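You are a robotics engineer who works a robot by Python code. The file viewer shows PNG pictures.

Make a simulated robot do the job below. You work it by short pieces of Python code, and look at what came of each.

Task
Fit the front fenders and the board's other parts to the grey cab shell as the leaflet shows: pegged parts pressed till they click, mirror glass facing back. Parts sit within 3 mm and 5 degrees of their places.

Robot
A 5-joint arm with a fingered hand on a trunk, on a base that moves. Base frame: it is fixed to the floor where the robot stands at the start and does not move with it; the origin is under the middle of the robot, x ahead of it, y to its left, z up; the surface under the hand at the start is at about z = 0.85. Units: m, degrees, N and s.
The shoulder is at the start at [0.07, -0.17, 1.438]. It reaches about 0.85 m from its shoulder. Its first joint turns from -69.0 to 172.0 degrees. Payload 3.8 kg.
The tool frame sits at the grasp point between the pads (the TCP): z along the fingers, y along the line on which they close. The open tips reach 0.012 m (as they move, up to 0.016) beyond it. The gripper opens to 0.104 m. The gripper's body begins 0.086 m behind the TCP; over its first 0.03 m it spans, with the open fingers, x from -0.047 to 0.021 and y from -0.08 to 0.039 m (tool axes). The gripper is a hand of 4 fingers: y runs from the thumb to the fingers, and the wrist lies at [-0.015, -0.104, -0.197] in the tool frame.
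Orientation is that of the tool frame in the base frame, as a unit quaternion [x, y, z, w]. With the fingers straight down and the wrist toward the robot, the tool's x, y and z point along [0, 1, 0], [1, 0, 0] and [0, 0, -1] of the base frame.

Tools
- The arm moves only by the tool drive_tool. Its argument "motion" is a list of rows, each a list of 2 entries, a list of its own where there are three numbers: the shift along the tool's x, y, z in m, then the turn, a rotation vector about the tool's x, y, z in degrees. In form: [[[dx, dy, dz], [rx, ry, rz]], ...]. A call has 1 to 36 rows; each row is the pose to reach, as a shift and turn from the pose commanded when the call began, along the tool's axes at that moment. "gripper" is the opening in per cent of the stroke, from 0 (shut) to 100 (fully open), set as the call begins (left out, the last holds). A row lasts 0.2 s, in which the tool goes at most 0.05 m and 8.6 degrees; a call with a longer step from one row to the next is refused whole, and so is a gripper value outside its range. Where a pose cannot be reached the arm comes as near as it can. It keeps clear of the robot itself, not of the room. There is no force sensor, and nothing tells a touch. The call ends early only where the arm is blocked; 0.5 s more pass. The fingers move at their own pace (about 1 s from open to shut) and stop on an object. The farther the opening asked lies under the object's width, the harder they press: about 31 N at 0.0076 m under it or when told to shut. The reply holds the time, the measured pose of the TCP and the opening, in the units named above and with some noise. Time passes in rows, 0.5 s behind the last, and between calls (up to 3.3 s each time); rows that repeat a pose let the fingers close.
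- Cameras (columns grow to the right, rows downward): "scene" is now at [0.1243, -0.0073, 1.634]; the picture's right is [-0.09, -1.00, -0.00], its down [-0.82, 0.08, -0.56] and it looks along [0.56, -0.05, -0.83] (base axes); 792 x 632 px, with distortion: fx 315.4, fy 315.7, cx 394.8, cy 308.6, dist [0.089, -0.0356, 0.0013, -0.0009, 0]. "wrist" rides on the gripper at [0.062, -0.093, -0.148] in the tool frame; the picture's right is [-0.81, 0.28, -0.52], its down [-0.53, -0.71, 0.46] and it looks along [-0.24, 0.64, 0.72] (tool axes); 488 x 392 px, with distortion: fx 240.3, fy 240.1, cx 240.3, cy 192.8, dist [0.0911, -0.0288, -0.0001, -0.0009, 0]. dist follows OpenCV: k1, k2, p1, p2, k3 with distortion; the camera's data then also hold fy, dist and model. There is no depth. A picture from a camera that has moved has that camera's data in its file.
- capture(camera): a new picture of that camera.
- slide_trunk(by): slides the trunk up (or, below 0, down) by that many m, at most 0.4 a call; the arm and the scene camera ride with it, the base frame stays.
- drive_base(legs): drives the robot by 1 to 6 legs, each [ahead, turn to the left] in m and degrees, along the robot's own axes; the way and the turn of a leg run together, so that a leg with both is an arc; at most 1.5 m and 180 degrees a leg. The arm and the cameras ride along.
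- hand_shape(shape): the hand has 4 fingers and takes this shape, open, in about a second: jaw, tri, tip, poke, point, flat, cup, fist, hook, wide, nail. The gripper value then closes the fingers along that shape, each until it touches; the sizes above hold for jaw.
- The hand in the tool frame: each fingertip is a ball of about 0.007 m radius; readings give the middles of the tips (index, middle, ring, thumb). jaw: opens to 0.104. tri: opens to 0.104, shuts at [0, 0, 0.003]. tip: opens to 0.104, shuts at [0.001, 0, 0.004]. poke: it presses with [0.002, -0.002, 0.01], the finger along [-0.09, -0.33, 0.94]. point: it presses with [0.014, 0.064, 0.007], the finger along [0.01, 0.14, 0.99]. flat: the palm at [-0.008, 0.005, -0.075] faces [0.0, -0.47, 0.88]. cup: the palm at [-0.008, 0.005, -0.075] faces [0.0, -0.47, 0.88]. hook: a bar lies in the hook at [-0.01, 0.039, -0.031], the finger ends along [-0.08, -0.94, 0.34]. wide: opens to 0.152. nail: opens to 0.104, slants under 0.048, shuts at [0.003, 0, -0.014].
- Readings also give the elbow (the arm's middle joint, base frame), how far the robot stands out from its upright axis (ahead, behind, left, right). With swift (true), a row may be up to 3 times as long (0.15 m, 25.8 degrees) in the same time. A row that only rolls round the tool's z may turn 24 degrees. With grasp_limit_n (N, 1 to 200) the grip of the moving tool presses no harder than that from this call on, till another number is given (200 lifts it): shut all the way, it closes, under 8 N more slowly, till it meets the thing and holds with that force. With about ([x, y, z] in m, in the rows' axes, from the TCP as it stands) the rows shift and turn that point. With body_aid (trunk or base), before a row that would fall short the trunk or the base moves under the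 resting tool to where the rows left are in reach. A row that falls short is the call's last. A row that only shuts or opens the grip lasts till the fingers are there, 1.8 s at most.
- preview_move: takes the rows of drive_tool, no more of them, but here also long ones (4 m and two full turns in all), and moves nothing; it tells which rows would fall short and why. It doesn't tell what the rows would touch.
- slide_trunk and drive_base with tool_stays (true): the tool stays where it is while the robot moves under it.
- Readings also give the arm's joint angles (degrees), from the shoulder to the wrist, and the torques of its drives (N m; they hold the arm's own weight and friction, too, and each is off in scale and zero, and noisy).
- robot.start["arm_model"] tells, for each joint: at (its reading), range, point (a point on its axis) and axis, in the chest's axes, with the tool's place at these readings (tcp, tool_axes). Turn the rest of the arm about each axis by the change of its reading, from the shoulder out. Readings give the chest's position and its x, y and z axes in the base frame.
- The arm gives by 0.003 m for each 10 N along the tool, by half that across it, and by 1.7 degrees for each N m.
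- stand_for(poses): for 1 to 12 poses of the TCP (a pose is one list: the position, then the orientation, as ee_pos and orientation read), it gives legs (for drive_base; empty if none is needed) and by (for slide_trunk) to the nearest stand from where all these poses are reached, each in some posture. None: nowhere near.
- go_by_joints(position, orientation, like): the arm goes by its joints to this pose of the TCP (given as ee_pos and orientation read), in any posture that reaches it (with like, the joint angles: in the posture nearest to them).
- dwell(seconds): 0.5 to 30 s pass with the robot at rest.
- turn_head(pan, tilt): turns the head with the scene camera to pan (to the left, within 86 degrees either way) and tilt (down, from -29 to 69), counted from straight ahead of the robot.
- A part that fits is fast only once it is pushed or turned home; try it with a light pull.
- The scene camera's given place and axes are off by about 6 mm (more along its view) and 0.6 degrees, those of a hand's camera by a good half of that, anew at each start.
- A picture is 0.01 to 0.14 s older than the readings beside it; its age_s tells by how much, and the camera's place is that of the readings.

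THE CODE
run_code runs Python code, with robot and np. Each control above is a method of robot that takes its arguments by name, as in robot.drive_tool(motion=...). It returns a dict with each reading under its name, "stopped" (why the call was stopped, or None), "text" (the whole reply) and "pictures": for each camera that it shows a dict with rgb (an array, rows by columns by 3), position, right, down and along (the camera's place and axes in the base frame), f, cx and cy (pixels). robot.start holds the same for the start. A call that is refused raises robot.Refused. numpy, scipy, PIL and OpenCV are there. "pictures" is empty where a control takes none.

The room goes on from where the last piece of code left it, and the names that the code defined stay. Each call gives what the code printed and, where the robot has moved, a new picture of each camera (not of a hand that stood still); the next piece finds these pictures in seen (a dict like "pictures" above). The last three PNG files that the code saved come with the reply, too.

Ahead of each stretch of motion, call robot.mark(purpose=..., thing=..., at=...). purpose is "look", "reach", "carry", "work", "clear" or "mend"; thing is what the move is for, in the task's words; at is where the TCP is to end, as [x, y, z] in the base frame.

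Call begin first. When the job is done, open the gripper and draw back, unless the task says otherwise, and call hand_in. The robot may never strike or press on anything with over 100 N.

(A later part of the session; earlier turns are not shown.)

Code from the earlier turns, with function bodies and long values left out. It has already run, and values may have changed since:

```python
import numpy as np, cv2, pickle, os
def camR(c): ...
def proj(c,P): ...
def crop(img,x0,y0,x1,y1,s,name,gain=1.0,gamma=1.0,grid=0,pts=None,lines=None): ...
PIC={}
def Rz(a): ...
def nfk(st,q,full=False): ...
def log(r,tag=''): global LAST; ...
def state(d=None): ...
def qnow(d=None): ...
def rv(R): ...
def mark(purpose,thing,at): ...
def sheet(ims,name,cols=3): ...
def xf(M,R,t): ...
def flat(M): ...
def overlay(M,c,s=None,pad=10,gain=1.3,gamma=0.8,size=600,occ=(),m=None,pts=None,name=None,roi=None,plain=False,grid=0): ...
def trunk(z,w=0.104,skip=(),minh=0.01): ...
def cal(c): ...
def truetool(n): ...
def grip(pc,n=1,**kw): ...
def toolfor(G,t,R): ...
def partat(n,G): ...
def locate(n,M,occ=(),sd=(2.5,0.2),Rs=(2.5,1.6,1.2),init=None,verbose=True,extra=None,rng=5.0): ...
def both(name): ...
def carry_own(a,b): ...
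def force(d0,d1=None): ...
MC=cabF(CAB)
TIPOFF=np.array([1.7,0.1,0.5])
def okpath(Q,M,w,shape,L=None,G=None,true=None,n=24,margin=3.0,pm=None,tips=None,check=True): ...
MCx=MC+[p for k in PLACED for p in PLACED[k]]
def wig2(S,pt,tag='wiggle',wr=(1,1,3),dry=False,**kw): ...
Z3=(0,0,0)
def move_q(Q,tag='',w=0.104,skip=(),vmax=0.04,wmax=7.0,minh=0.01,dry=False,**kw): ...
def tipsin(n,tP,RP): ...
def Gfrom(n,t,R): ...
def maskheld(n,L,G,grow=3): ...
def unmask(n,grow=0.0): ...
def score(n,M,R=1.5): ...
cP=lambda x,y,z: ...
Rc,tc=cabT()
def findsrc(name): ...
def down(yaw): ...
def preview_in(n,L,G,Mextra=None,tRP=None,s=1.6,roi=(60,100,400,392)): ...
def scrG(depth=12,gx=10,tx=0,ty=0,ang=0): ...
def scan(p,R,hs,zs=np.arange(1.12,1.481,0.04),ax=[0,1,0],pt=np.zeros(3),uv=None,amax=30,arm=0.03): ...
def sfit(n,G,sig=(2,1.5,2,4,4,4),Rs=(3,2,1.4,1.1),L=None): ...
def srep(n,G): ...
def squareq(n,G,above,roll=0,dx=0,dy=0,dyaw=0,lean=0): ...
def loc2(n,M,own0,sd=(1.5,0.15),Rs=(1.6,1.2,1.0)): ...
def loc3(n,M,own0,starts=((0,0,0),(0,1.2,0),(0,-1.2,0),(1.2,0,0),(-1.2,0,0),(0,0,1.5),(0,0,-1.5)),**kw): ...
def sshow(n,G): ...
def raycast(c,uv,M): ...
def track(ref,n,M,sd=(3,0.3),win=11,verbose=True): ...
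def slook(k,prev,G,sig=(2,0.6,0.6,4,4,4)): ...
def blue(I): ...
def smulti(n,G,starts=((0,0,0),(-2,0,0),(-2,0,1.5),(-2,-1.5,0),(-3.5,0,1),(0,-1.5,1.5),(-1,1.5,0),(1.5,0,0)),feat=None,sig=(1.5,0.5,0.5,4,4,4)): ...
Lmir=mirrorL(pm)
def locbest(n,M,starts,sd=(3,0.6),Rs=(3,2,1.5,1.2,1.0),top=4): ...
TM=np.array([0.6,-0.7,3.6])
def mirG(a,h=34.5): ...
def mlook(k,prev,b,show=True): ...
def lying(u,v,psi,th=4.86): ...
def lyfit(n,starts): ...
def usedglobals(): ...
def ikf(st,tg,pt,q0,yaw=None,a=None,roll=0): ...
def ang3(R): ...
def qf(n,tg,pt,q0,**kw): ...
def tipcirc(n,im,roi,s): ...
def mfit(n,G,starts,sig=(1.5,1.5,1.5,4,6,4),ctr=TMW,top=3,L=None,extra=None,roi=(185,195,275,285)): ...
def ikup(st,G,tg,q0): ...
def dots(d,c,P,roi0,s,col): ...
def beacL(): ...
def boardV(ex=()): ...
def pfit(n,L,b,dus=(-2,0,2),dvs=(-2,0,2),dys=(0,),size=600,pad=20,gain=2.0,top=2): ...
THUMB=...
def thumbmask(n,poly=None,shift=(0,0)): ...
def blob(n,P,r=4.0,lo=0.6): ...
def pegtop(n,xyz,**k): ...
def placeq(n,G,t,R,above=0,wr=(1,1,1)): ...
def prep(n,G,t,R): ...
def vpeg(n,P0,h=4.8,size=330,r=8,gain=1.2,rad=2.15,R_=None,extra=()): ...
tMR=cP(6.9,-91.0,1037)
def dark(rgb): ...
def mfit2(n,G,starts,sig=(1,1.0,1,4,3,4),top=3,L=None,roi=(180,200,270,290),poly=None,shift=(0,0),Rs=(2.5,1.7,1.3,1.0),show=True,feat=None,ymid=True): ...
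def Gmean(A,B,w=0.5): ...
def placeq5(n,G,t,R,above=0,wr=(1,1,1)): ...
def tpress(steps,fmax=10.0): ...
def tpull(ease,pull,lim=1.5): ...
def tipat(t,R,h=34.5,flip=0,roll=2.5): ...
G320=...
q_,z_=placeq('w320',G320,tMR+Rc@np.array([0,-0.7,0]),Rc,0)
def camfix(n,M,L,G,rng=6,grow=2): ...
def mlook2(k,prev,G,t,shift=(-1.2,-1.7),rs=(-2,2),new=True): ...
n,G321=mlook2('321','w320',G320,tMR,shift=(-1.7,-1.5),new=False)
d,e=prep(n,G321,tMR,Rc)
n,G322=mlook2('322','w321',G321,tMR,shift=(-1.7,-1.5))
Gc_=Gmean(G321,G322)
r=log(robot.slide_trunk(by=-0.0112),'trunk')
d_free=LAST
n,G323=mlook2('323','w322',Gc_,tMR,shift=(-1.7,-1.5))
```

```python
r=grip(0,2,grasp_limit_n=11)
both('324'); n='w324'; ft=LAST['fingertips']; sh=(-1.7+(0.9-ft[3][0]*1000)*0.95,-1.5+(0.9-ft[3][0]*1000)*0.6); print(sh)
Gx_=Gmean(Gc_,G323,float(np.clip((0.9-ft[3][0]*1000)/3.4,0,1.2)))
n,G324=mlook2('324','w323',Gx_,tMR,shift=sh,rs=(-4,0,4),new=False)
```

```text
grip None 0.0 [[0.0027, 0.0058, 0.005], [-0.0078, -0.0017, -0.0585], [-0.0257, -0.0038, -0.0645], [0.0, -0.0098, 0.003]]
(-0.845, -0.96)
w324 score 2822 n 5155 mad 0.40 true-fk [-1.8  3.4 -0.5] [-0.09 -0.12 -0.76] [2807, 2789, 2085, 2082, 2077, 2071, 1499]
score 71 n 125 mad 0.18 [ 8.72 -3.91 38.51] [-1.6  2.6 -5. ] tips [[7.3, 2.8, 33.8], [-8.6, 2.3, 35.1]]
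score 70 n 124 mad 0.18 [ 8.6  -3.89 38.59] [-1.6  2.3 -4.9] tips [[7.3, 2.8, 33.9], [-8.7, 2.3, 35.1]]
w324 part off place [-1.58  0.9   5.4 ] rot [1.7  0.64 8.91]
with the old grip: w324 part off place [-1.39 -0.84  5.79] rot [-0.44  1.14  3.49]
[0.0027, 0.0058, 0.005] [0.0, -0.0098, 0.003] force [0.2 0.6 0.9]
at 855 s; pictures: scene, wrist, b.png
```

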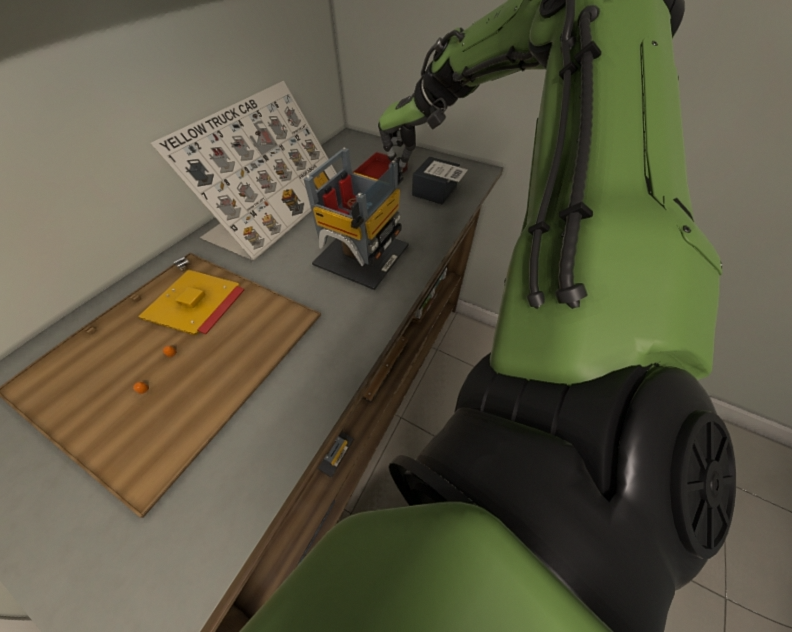

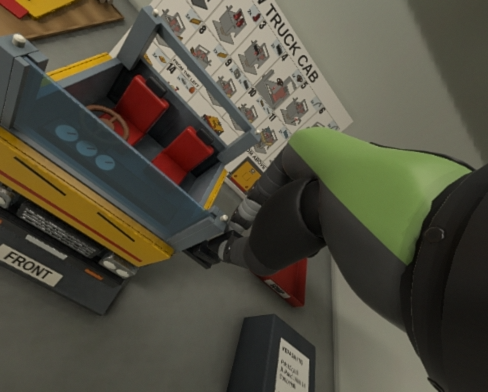

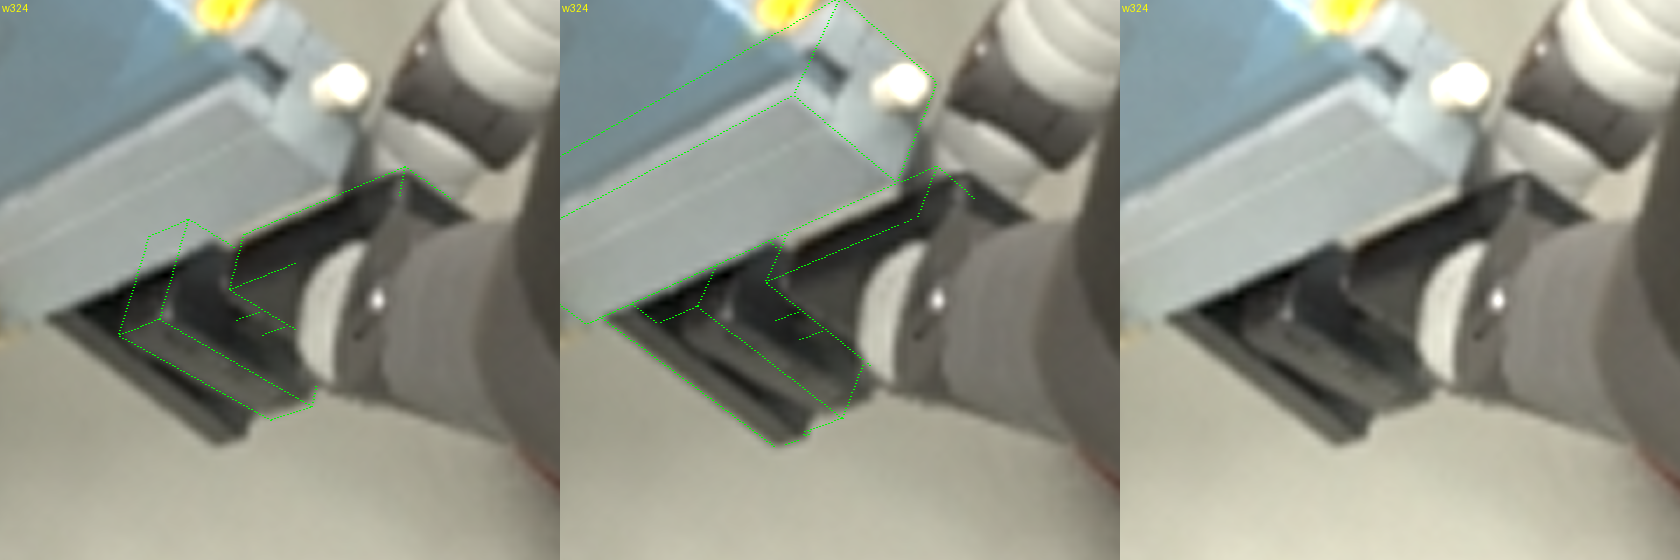

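```python
n='w324'; placeq(n,G324,tMR,Rc,0)
for wr in ((1,1,1),(1,1,0.5)): placeq5(n,G324,tMR,Rc,7,wr)
qa=placeq5(n,G324,tMR+Rc@np.array([-0.8,0,0]),Rc@Rz(6),8.5,(1,1,1)); qb=placeq5(n,G324,tMR,Rc,7,(1,1,1))
okpath([qa,qb],MCx,3,'tip',L=Lmir,G=G324,true=truetool(n),margin=1.5,pm=1.5)
r=move_q([qa,qb],'aim',w=0.02,skip=('cab','parts'),vmax=0.004,wmax=2.5); assert not r['stopped']; d_free=LAST
n,G325=mlook2('325','w324',G324,tMR,shift=sh,rs=(-4,0,4))
```

```text
q [-49.24 125.24  68.34  16.88 109.67] dq [ -4.04  -0.36   7.54 -16.32   5.17] trunk 1.2991 now 1.2504
q [-44.95 125.06  60.81  31.78 110.2 ] dq [ 0.25 -0.54  0.01 -1.42  5.7 ] left (part axes) [ 4.68 -1.41  3.59]
q [-45.48 125.88  60.28  33.03 106.76] dq [-0.28  0.28 -0.52 -0.17  2.26] left (part axes) [2.58 0.28 7.06]
q [-44.23 124.88  61.46  32.21 105.33] dq [ 0.97 -0.72  0.66 -0.99  0.83] left (part axes) [ 2.1  -0.84  1.63]
q [-44.95 125.06  60.81  31.78 110.2 ] dq [ 0.25 -0.54  0.01 -1.42  5.7 ] left (part axes) [ 4.68 -1.41  3.59]
room {'index': (6.6, 0.0), 'middle': (21.1, 0.0), 'thumb': (7.5, 0.0), 'part': (1.4, 0.0)} qm 20.8
[5] rows {'hand': 0.221, 'at': 0.0, 'arm': 0.07, 'self': 0.266, 'qm': 20.8} every row is in reach
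t 857.0 stop None | st [  0.0229   0.0174 -15.9955   1.2504] q [-45.  125.2  60.4  32.1 110.7] 
  tcp [ 0.4305 -0.6897  1.0858] y [ 0.9934 -0.0562  0.0998] z [ 0.0902 -0.153  -0.9841] w 0.0 tip
w325 score 2597 n 5024 mad 0.43 true-fk [-2.   3.6 -1.5] [ 0.03 -0.11 -0.61] [2596, 2593, 2592, 2573, 2559, 2001, 1732]
score 67 n 123 mad 0.24 [12.36 -5.05 38.73] [ 0.7  2.5 -2.8] tips [[8.2, 2.9, 34.1], [-9.4, 4.2, 35.2]]
score 64 n 122 mad 0.27 [12.07 -5.03 38.78] [ 0.8  2.  -2.3] tips [[8.1, 3.0, 34.1], [-9.4, 4.1, 35.2]]
w325 part off place [-0.61  3.35  6.97] rot [ 7.36 -0.38  6.25]
with the old grip: w325 part off place [ 0.25 -0.27  7.84] rot [ 4.99 -1.45  3.43]
[0.0055, 0.0062, 0.0053] [0.0034, -0.0111, 0.0028] force [0. 0. 0.]
at 857 s; pictures: scene, wrist, b.png
```

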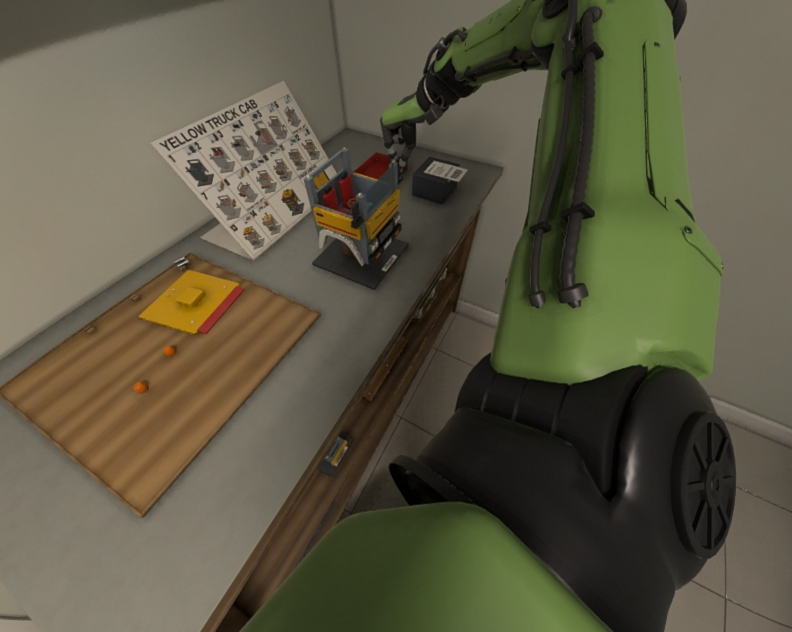

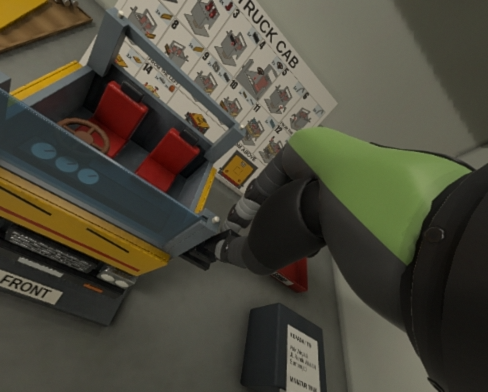

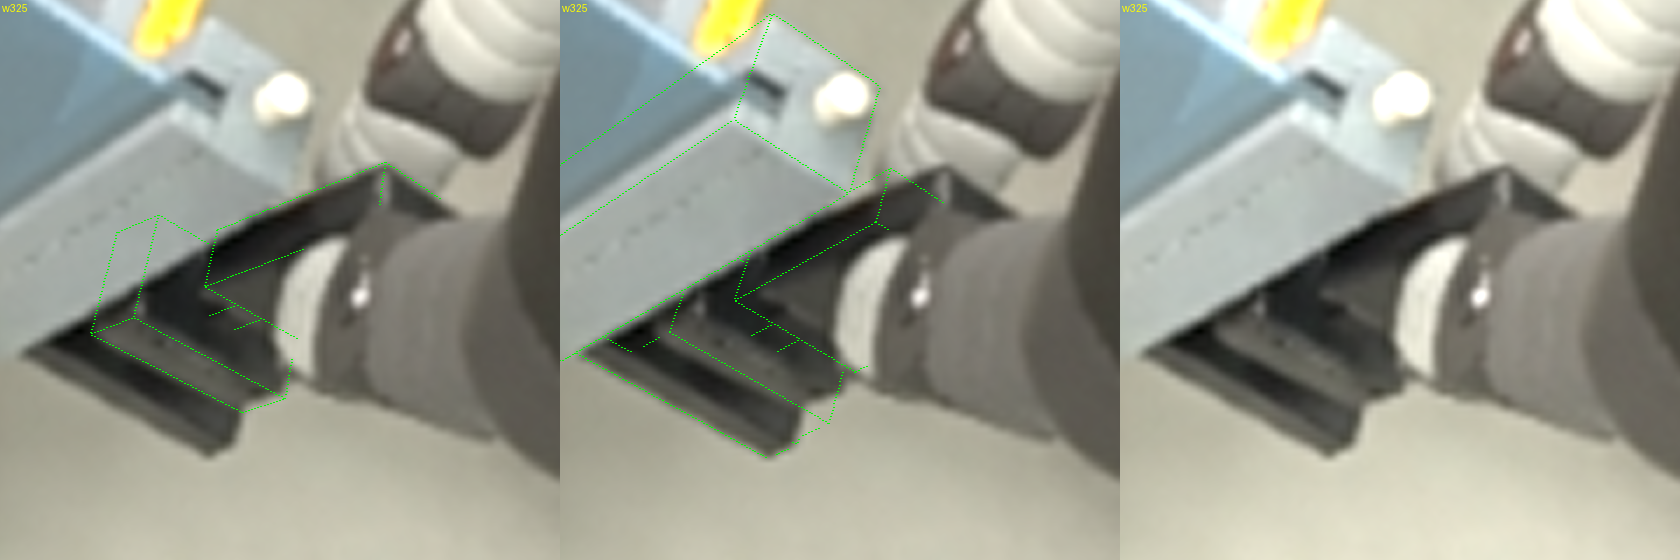

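```python
r=grip(0,4,grasp_limit_n=4)
def thshift():
    ft=np.array(LAST['fingertips'][3])*1000; c=cal('w308'); p,R=truetool('w308'); f=lambda t:proj(c,(p+R@((t+TIPOFF)/1000))[None])[0]
    return tuple(f(ft)-f(np.array([0.3,-9.4,3.0])))
sh=thshift(); print(sh); ft=np.array(LAST['fingertips'])*1000
Gx_=(G324[0]+[(ft[0,0]+ft[3,0])/2-1.35+1.0,(ft[0,1]+ft[3,1])/2+2.0,0],G324[1])
n,G326=mlook2('326','w325',Gx_,tMR,shift=sh,rs=(-5,0,5))
placeq(n,G326,tMR,Rc,0)
```

```text
grip None 0.0 [[0.0015, 0.0032, 0.0041], [-0.0076, -0.0032, -0.0554], [-0.0249, -0.0054, -0.0638], [0.0034, -0.0126, 0.0042]]
(np.float64(-5.636048022379526), np.float64(2.267457429561915))
w326 score 2594 n 4979 mad 0.43 true-fk [-1.9  3.1 -0.8] [-0.11 -0.15 -0.68] [2576, 1984, 1981, 1965, 1842, 1806, 1504]
score 59 n 110 mad 0.40 [14.7  -9.53 37.29] [ 3.1  6.8 -2.1] tips [[7.6, -0.4, 36.2], [-7.6, 3.3, 33.1]]
score 54 n 113 mad 0.55 [12.73 -9.38 37.87] [ 3.3  3.7 -1.5] tips [[7.5, -0.1, 36.1], [-7.8, 3.4, 33.1]]
w326 part off place [-5.06  6.26  7.72] rot [11.8   1.41  5.52]
with the old grip: w326 part off place [-2.31  2.08  7.4 ] rot [ 4.93 -1.45  3.42]
[0.0015, 0.0032, 0.0041] [0.0034, -0.0126, 0.0042] force [-0.2 -0.4 -0.7]
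q [-48.03 123.92  75.9    2.69 105.86] dq [ -3.03  -1.28  15.4  -29.41  -4.84] trunk 1.3101 now 1.2504
at 858 s; pictures: scene, wrist, b.png
```

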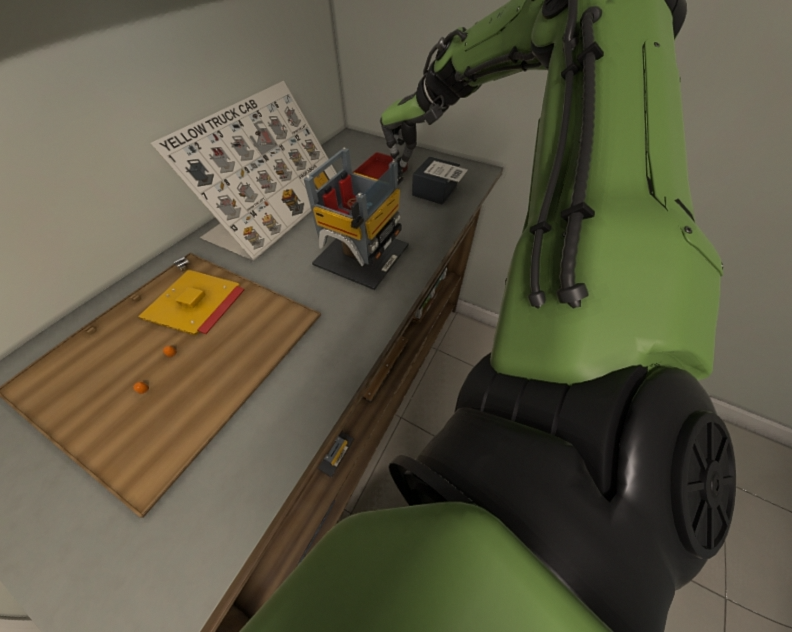

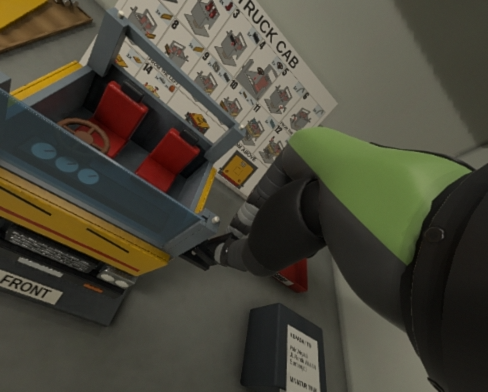

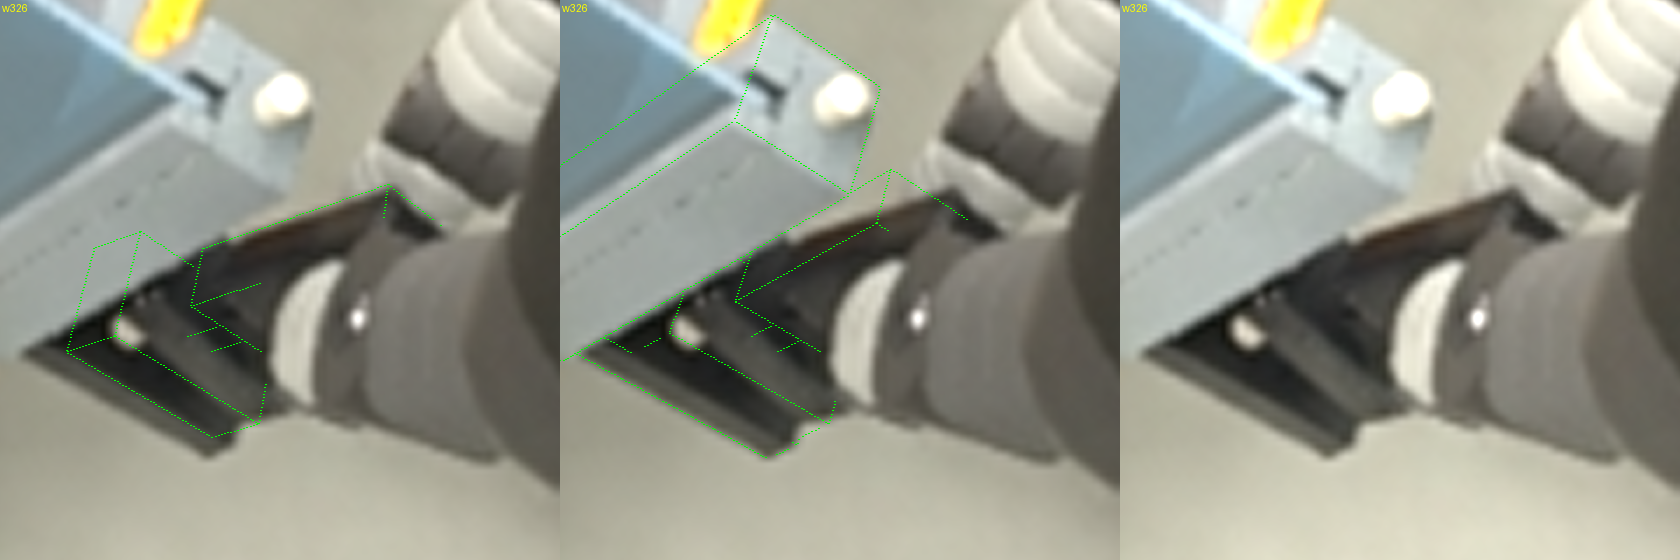

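```python
print(findsrc('maskM'))
def thumbmask(n,poly=None,shift=(0,0)):
    m=np.zeros(PIC[n]['mask'].shape,np.uint8); cv2.fillPoly(m,[np.round((np.array(poly or THUMB)+shift)*8).astype(np.int32)],1,shift=3); m=cv2.dilate(m,np.ones((3,3),np.uint8))
    if thumbmask.more is not None: m|=thumbmask.more(n)
    PIC[n]['mask']=m.astype(PIC[n]['mask'].dtype)
def hullmask(n,P,grow=0):
    uv=proj(cal(n),np.asarray(P)/1000); m=np.zeros(PIC[n]['mask'].shape,np.uint8); cv2.fillConvexPoly(m,cv2.convexHull(np.round(uv*8).astype(np.int32)),1,shift=3)
    return cv2.dilate(m,np.ones((2*grow+1,)*2,np.uint8)) if grow else m
def rmask(n):
    m=hullmask(n,flat([MC[7]])[0],1)
    m|=hullmask(n,[cP(x,y,z) for x in (0,0.2) for y in (-75,-104) for z in (1030.6,1037)],1)
    m|=hullmask(n,[cP(x,-104,z) for x in (0,3) for z in (1030.6,1037)],1)
    return m
thumbmask.more=rmask
def dark2(rgb):
    I=rgb.astype(np.float32).max(2); return (np.sqrt(np.minimum(I,85))*20)[...,None]*np.ones(3,np.float32)
n='w326'; sh=(-2.7,2.2)
ST5=[((dx,dy,0),(rx,ry,rz)) for dx,dy in ((1,-2.7),) for rx in (-6,-2,2) for ry in (-3,2) for rz in (8,14,20)]
G326=mfit2(n,G324,ST5,feat=dark2,shift=sh,top=5,sig=(1.2,1,1,4,4,5),roi=(175,205,255,285)); prep(n,G326,tMR,Rc); placeq(n,G326,tMR,Rc,0)
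crop(cal(n),180,220,245,280,14,None,3.2,0.8).save('/workdir/a.png')
```

```text
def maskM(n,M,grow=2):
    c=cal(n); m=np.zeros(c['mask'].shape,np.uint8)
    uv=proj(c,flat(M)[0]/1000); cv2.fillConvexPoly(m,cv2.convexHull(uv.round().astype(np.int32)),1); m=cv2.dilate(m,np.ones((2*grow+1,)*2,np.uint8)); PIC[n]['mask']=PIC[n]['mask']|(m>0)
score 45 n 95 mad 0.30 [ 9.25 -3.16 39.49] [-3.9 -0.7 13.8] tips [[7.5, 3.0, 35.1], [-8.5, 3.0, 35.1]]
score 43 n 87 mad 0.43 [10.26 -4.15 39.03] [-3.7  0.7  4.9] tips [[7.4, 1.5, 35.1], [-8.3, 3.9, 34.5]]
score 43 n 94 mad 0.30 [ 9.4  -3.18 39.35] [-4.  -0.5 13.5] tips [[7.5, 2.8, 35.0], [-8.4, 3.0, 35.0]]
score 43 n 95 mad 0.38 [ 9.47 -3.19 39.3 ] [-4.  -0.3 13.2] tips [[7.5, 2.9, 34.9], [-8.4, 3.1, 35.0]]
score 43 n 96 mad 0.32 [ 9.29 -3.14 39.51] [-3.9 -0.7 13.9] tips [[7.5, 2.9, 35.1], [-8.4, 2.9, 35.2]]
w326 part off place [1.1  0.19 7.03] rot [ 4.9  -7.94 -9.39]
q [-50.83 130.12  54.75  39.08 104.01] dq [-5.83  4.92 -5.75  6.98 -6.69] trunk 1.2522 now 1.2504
at 858 s; pictures: b.png, a.png
```

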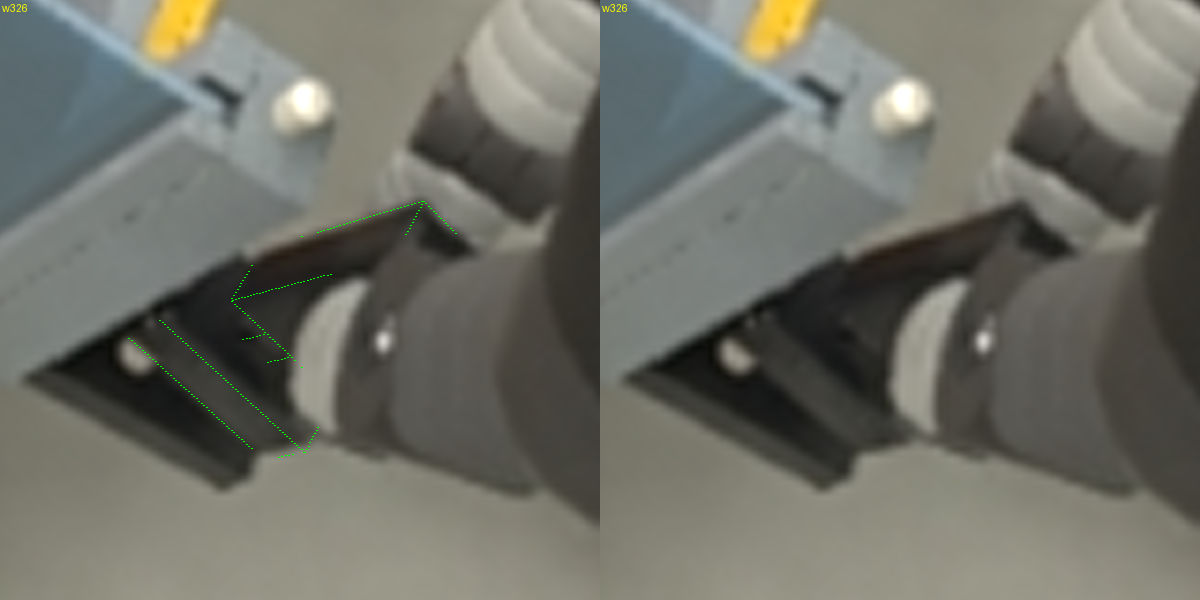

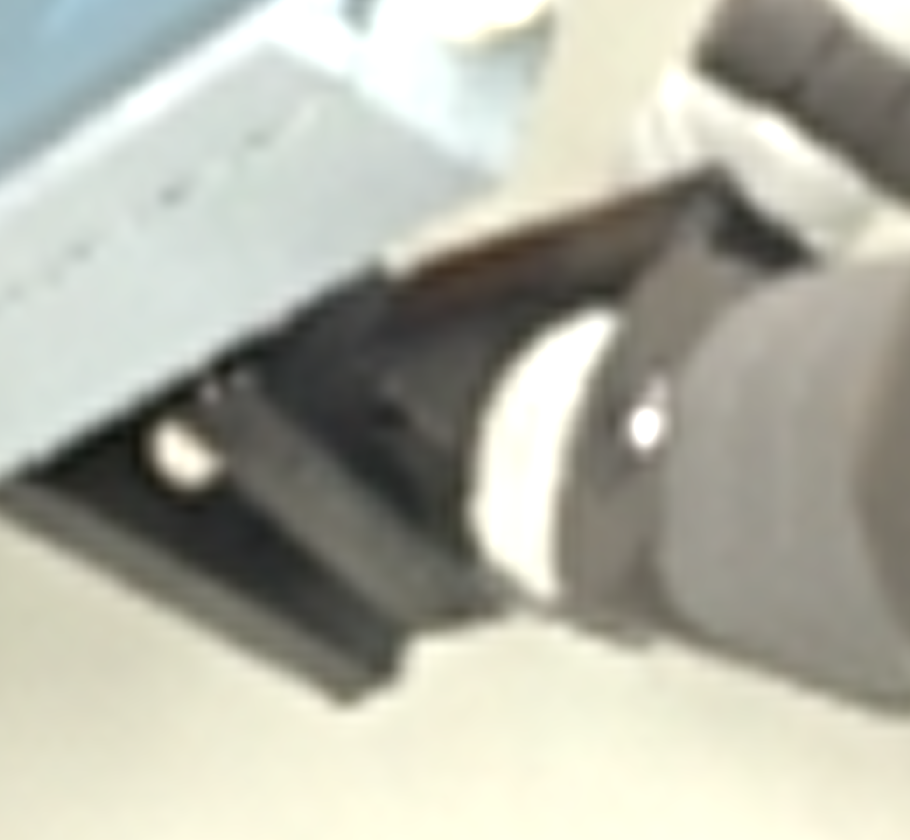

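```python
ims=[crop(cal('w326'),180,205,260,285,7,None,2.6,0.8)]
for k in ('327','328'):
    r=log(robot.dwell(seconds=1.0),'dwell'); print(r['fingertips'],r['gripper_width']); both(k); PIC['w'+k]['own']=carry_own('w326','w'+k); ims.append(crop(cal('w'+k),180,205,260,285,7,None,2.6,0.8))
sheet(ims,'/workdir/a.png',3)
```

```text
[[0.0015, 0.0032, 0.0041], [-0.0083, -0.0028, -0.0556], [-0.0249, -0.0054, -0.0638], [0.0022, -0.0136, 0.0041]] 0.0
[[0.0022, 0.0059, 0.0041], [-0.0083, -0.0028, -0.0556], [-0.025, -0.0061, -0.063], [-0.0004, -0.0107, 0.0037]] 0.0
at 860 s; pictures: scene, wrist, a.png
```

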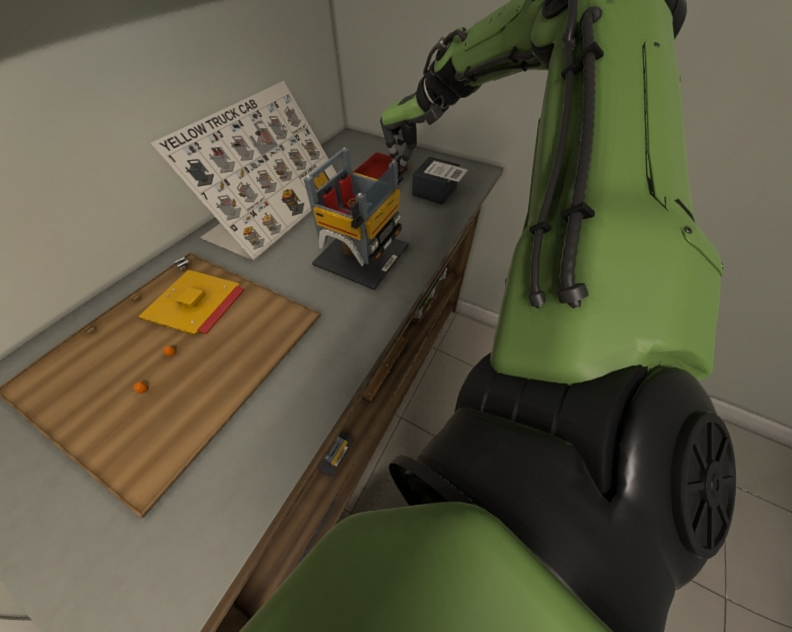

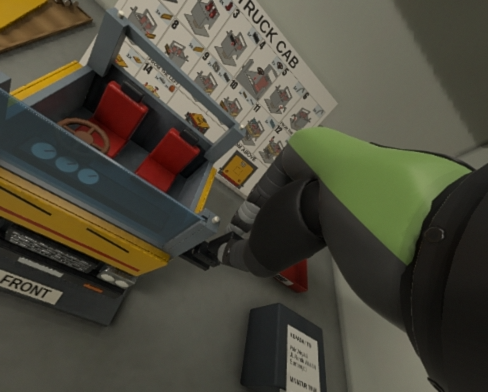

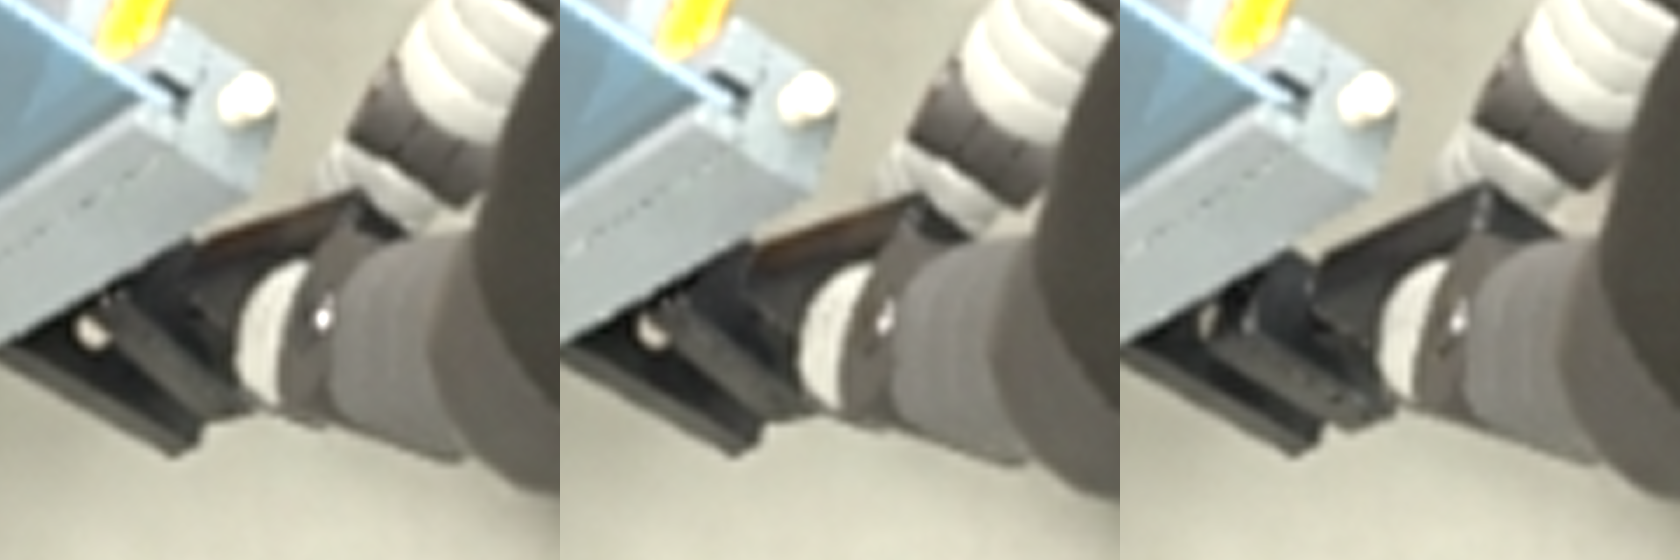

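```python
ims=[crop(cal('w328'),180,205,260,285,7,None,2.6,0.8)]
for k in ('329','330'):
    r=log(robot.dwell(seconds=1.0),'dwell'); print(r['fingertips'],r['gripper_width']); both(k); PIC['w'+k]['own']=carry_own('w326','w'+k); ims.append(crop(cal('w'+k),180,205,260,285,7,None,2.6,0.8))
sheet(ims,'/workdir/a.png',3)
def thumbshift(n,ref='w308'):
    A=cal(ref)['rgb'].astype(np.float32).mean(2); B=cal(n)['rgb'].astype(np.float32).mean(2); T=A[238:262,216:236]
    f=lambda I:cv2.resize(I-cv2.GaussianBlur(I,(0,0),3),None,fx=4,fy=4,interpolation=cv2.INTER_CUBIC)
    Rr=cv2.matchTemplate(f(B)[229*4:271*4,207*4:245*4],f(A)[238*4:262*4,216*4:236*4],cv2.TM_CCOEFF_NORMED); y,x=np.unravel_index(Rr.argmax(),Rr.shape); return (x/4-9,y/4-9)
def rfit(n,G,show=True,wide=True):
    sh=thumbshift(n); ft=np.array(PIC[n]['read']['fingertips'])[[0,3]]*1000; mid=ft.mean(0)+TIPOFF
    off=mid-(G[0]+G[1]@np.array([-0.4,2.7,35.0])); d=(off[0]*0.7,off[1]*0.7,0)
    S5=[(d,(rx,ry,rz)) for rx in ((-4,0,4) if wide else (0,)) for ry in (-2,2) for rz in ((-12,-6,0,6,12) if wide else (-4,0,4))]
    G2=mfit2(n,G,S5,feat=dark2,shift=sh,top=3,sig=(1.2,1,1,4,4,5),roi=(175,205,255,285),show=show); print('thumb shift',sh); return G2
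n='w330'; camfix(n,MCx,Lmir,G324); G330=rfit(n,G324); prep(n,G330,tMR,Rc); placeq(n,G330,tMR,Rc,0)
```

```text
[[0.0022, 0.0059, 0.0041], [-0.0083, -0.0028, -0.0556], [-0.025, -0.0061, -0.063], [-0.0004, -0.0107, 0.0037]] 0.0
[[0.0023, 0.007, 0.0052], [-0.0083, -0.0028, -0.0556], [-0.025, -0.0061, -0.063], [0.0005, -0.0124, 0.0041]] 0.0
w330 score 2616 n 5008 mad 0.43 true-fk [-1.9  3.  -0.9] [-0.09 -0.15 -0.68] [2610, 2565, 2495, 2007, 1993, 1981, 1509]
score 59 n 109 mad 0.31 [ 9.2  -4.84 38.9 ] [0.2 0.7 1.9] tips [[9.4, 2.6, 34.3], [-10.1, 2.5, 34.2]]
score 59 n 109 mad 0.34 [ 9.23 -4.83 38.91] [0.2 0.8 1.9] tips [[9.4, 2.6, 34.3], [-10.1, 2.6, 34.3]]
score 59 n 108 mad 0.34 [ 9.29 -4.89 38.88] [0.2 0.9 1.3] tips [[9.4, 2.5, 34.3], [-10.1, 2.7, 34.2]]
thumb shift (np.float64(-2.25), np.float64(2.25))
w330 part off place [-0.64  0.27  7.41] rot [ 5.81 -1.67  1.62]
q [-48.87 125.41  68.09  17.78 107.95] dq [ -3.87   0.21   7.59 -14.32  -2.75] trunk 1.2959 now 1.2504
at 862 s; pictures: scene, wrist, a.png, b.png
```

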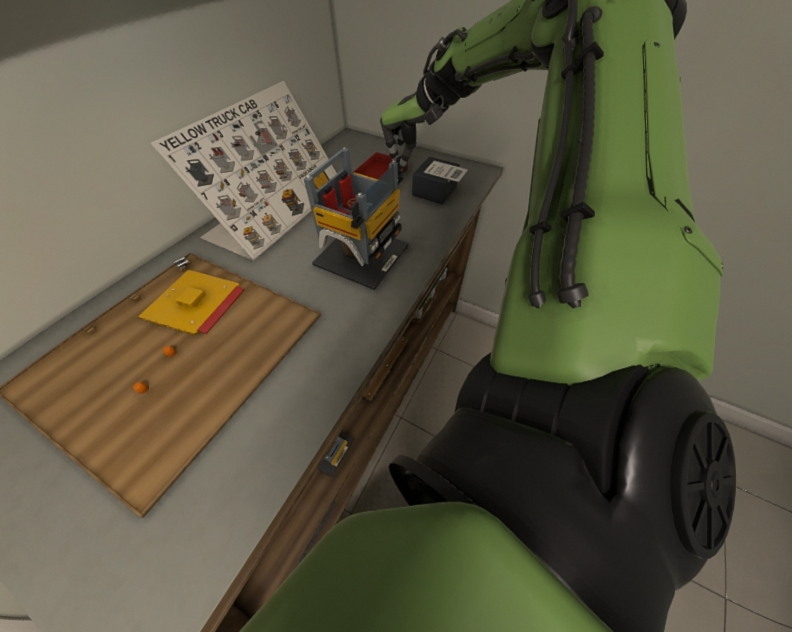

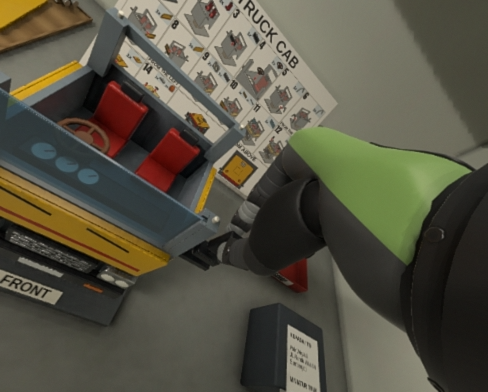

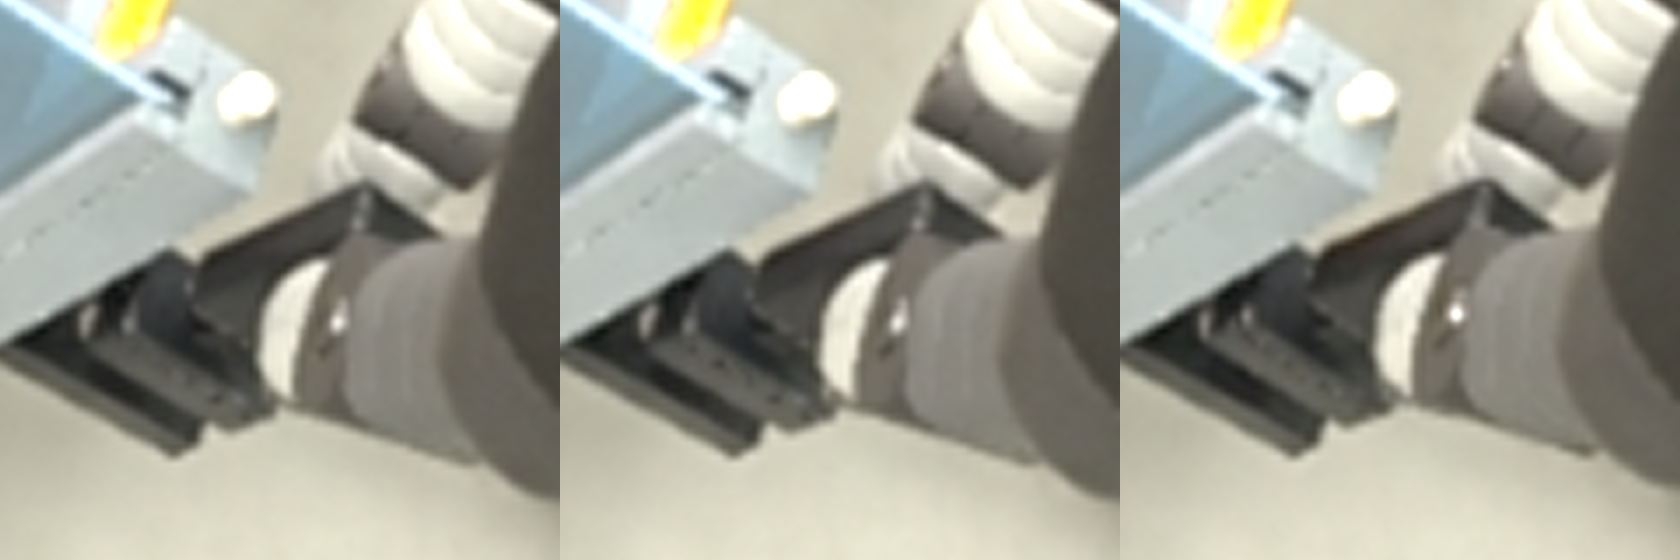

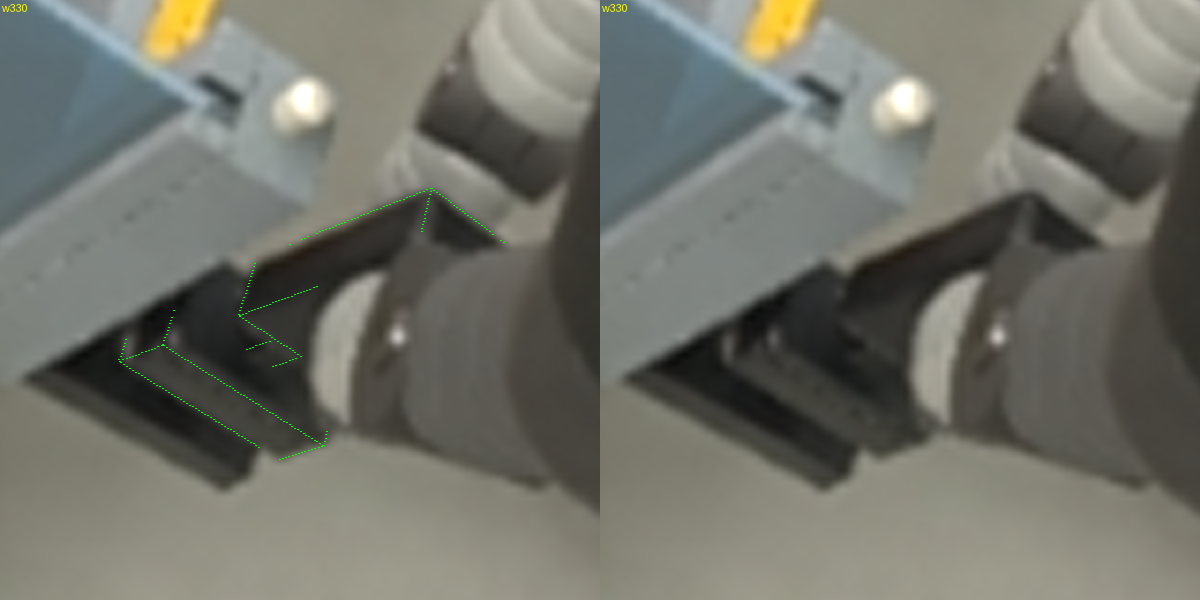

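```python
d_free=LAST
r=log(robot.slide_trunk(by=-0.0055),'trunk'); print(force(d_free),r['fingertips'])
both('331'); n='w331'; PIC[n]['own']=carry_own('w330',n); camfix(n,MCx,Lmir,G330); G331=rfit(n,G330); prep(n,G331,tMR,Rc); prep(n,G330,tMR,Rc)
crop(cal(n),180,205,260,285,9,None,2.8,0.8).save('/workdir/a.png')
```

```text
[-0.5  0.4  1.1] [[0.0023, 0.007, 0.0052], [-0.0083, -0.0028, -0.0556], [-0.025, -0.0061, -0.063], [0.0005, -0.0124, 0.0041]]
w331 score 2592 n 4938 mad 0.42 true-fk [-3.2  3.2 -0.6] [-0.12 -0.08 -0.6 ] [2591, 2585, 2580, 2010, 2005, 1968, 1409]
score 51 n 89 mad 0.22 [10.42 -6.62 38.62] [2.9 1.5 0.7] tips [[9.5, 2.6, 34.9], [-10.0, 2.1, 34.0]]
score 51 n 87 mad 0.23 [10.48 -6.64 38.62] [3.  1.7 0.7] tips [[9.5, 2.6, 34.9], [-10.0, 2.1, 34.0]]
score 50 n 83 mad 0.20 [10.52 -6.59 38.62] [2.8 1.8 0.2] tips [[9.5, 2.5, 34.9], [-10.0, 2.2, 34.0]]
thumb shift (np.float64(-2.5), np.float64(2.25))
w331 part off place [-2.26  1.11  2.16] rot [7.67 1.02 0.5 ]
w331 part off place [-0.54 -0.24  2.25] rot [ 5.85 -1.62  1.63]
at 863 s; pictures: scene, wrist, b.png, a.png
```

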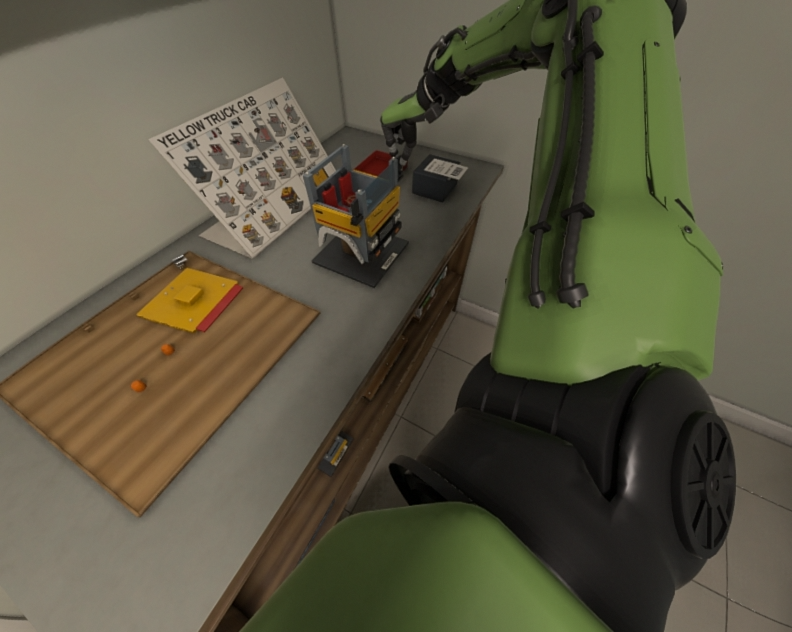

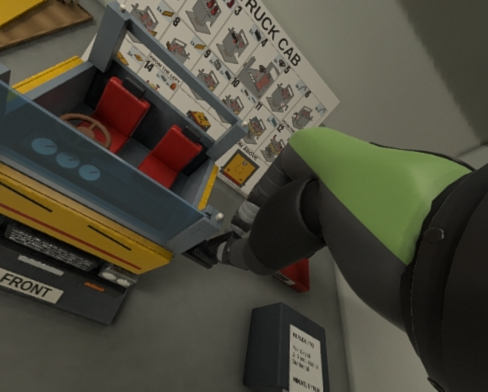

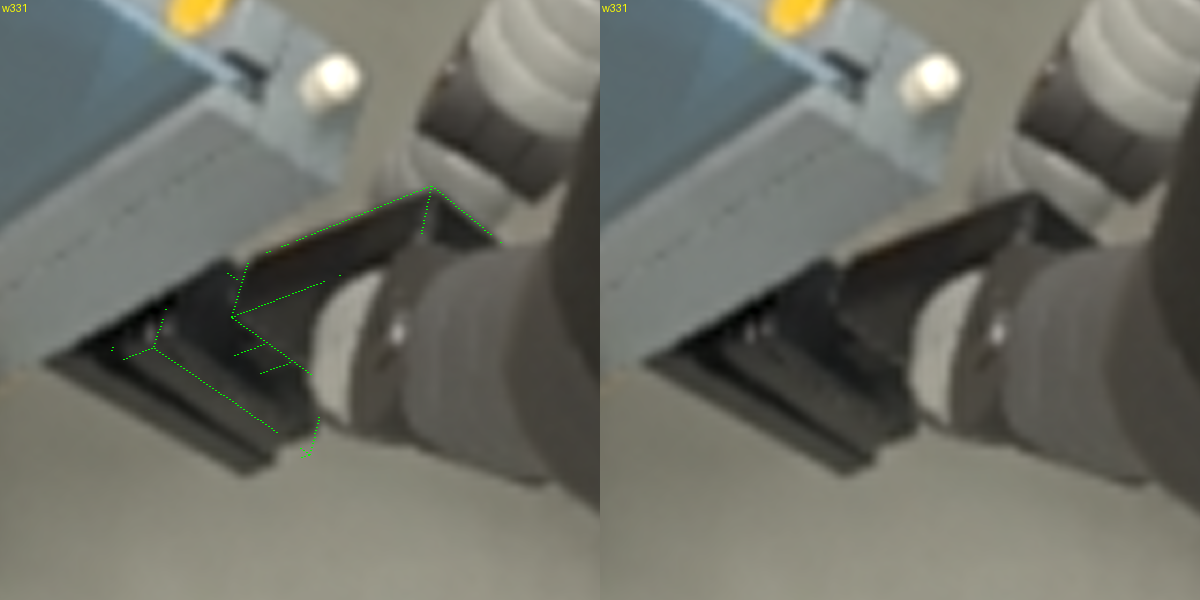

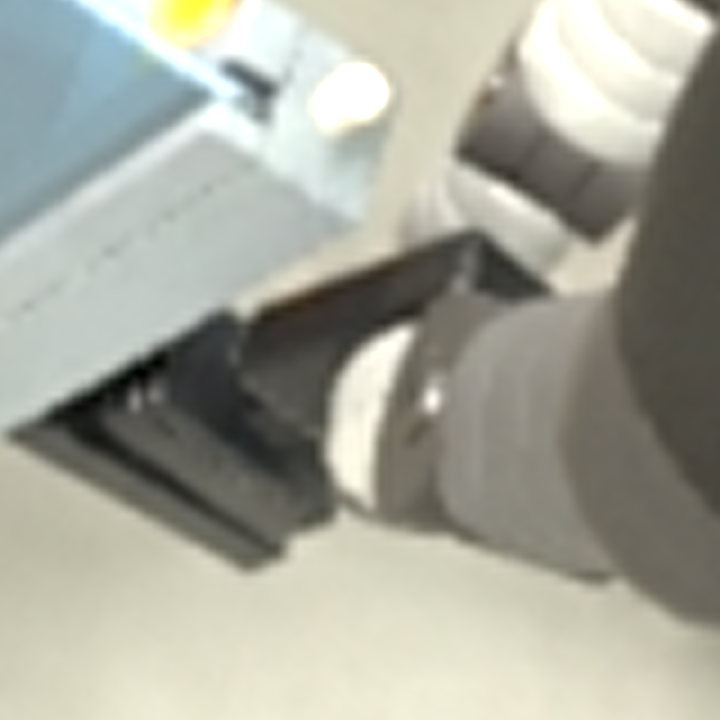

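```python
r=wig2([((0.3,1.5,-1.0),Z3),((0.7,3.3,-2.4),Z3)],TM/1000,'square up',wr=(1,1,1)); print(force(d_free),r['fingertips'])
both('332'); n='w332'; PIC[n]['own']=carry_own('w331',n); camfix(n,MCx,Lmir,G330)
Gs_=Gfrom(n,tMR,Rc); print(Gs_[0].round(2),tipsin(n,tMR,Rc)[1])
G332=mfit2(n,Gs_,[((0,0,0),(0,0,0)),((0,0,-1),(0,2,0)),((0,0,0),(2,0,0))],feat=dark2,shift=thumbshift(n),top=3,sig=(0.7,0.7,0.7,2,3,3),roi=(175,205,255,285),show=False); prep(n,G332,tMR,Rc)
unmask(n,-1); roi=(175,205,255,285)
sheet([overlay(xf(Lmir,Rc,tMR)+[MC[9],MC[7]],n,size=700,gain=2.6,roi=roi),overlay(xf(Lmir,Rc,tMR),n,size=700,gain=2.8,roi=roi,plain=True)],'/workdir/b.png',2)
```

```text
planned turn [ 0.18 -0.09  0.15] shift [ 0.7  3.3 -2.4]
square up went [ 1.7  3.4 -1.5] [-0.1  -0.08  0.06] w 0.0 None
[ 1.4  0.3 -2.2] [[0.0023, 0.007, 0.0052], [-0.0083, -0.0028, -0.0556], [-0.025, -0.0061, -0.063], [0.0005, -0.0124, 0.0041]]
w332 score 2620 n 4991 mad 0.42 true-fk [-3.7  3.  -0.6] [-0.09 -0.07 -0.66] [2618, 2613, 2179, 2045, 2034, 2012, 1398]
[ 6.36 -5.39 39.96] [[9.0, 2.3, 35.3], [-10.5, 1.7, 34.7]]
score 32 n 81 mad 0.57 [ 6.67 -3.79 38.97] [-2.8  1.5  1.9] tips [[9.3, 3.0, 33.7], [-10.2, 2.0, 34.1]]
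score 31 n 80 mad 0.52 [ 6.54 -3.75 39.46] [-2.4  1.1  0.9] tips [[9.0, 2.8, 34.3], [-10.5, 2.1, 34.5]]
score 27 n 63 mad 0.27 [ 6.94 -7.29 39.16] [ 2.9  1.7 -0.4] tips [[9.2, 2.6, 35.3], [-10.2, 2.0, 33.7]]
w332 part off place [1.52 0.38 1.09] rot [ 1.46 -3.12 -1.29]
at 864 s; pictures: scene, wrist, b.png
```

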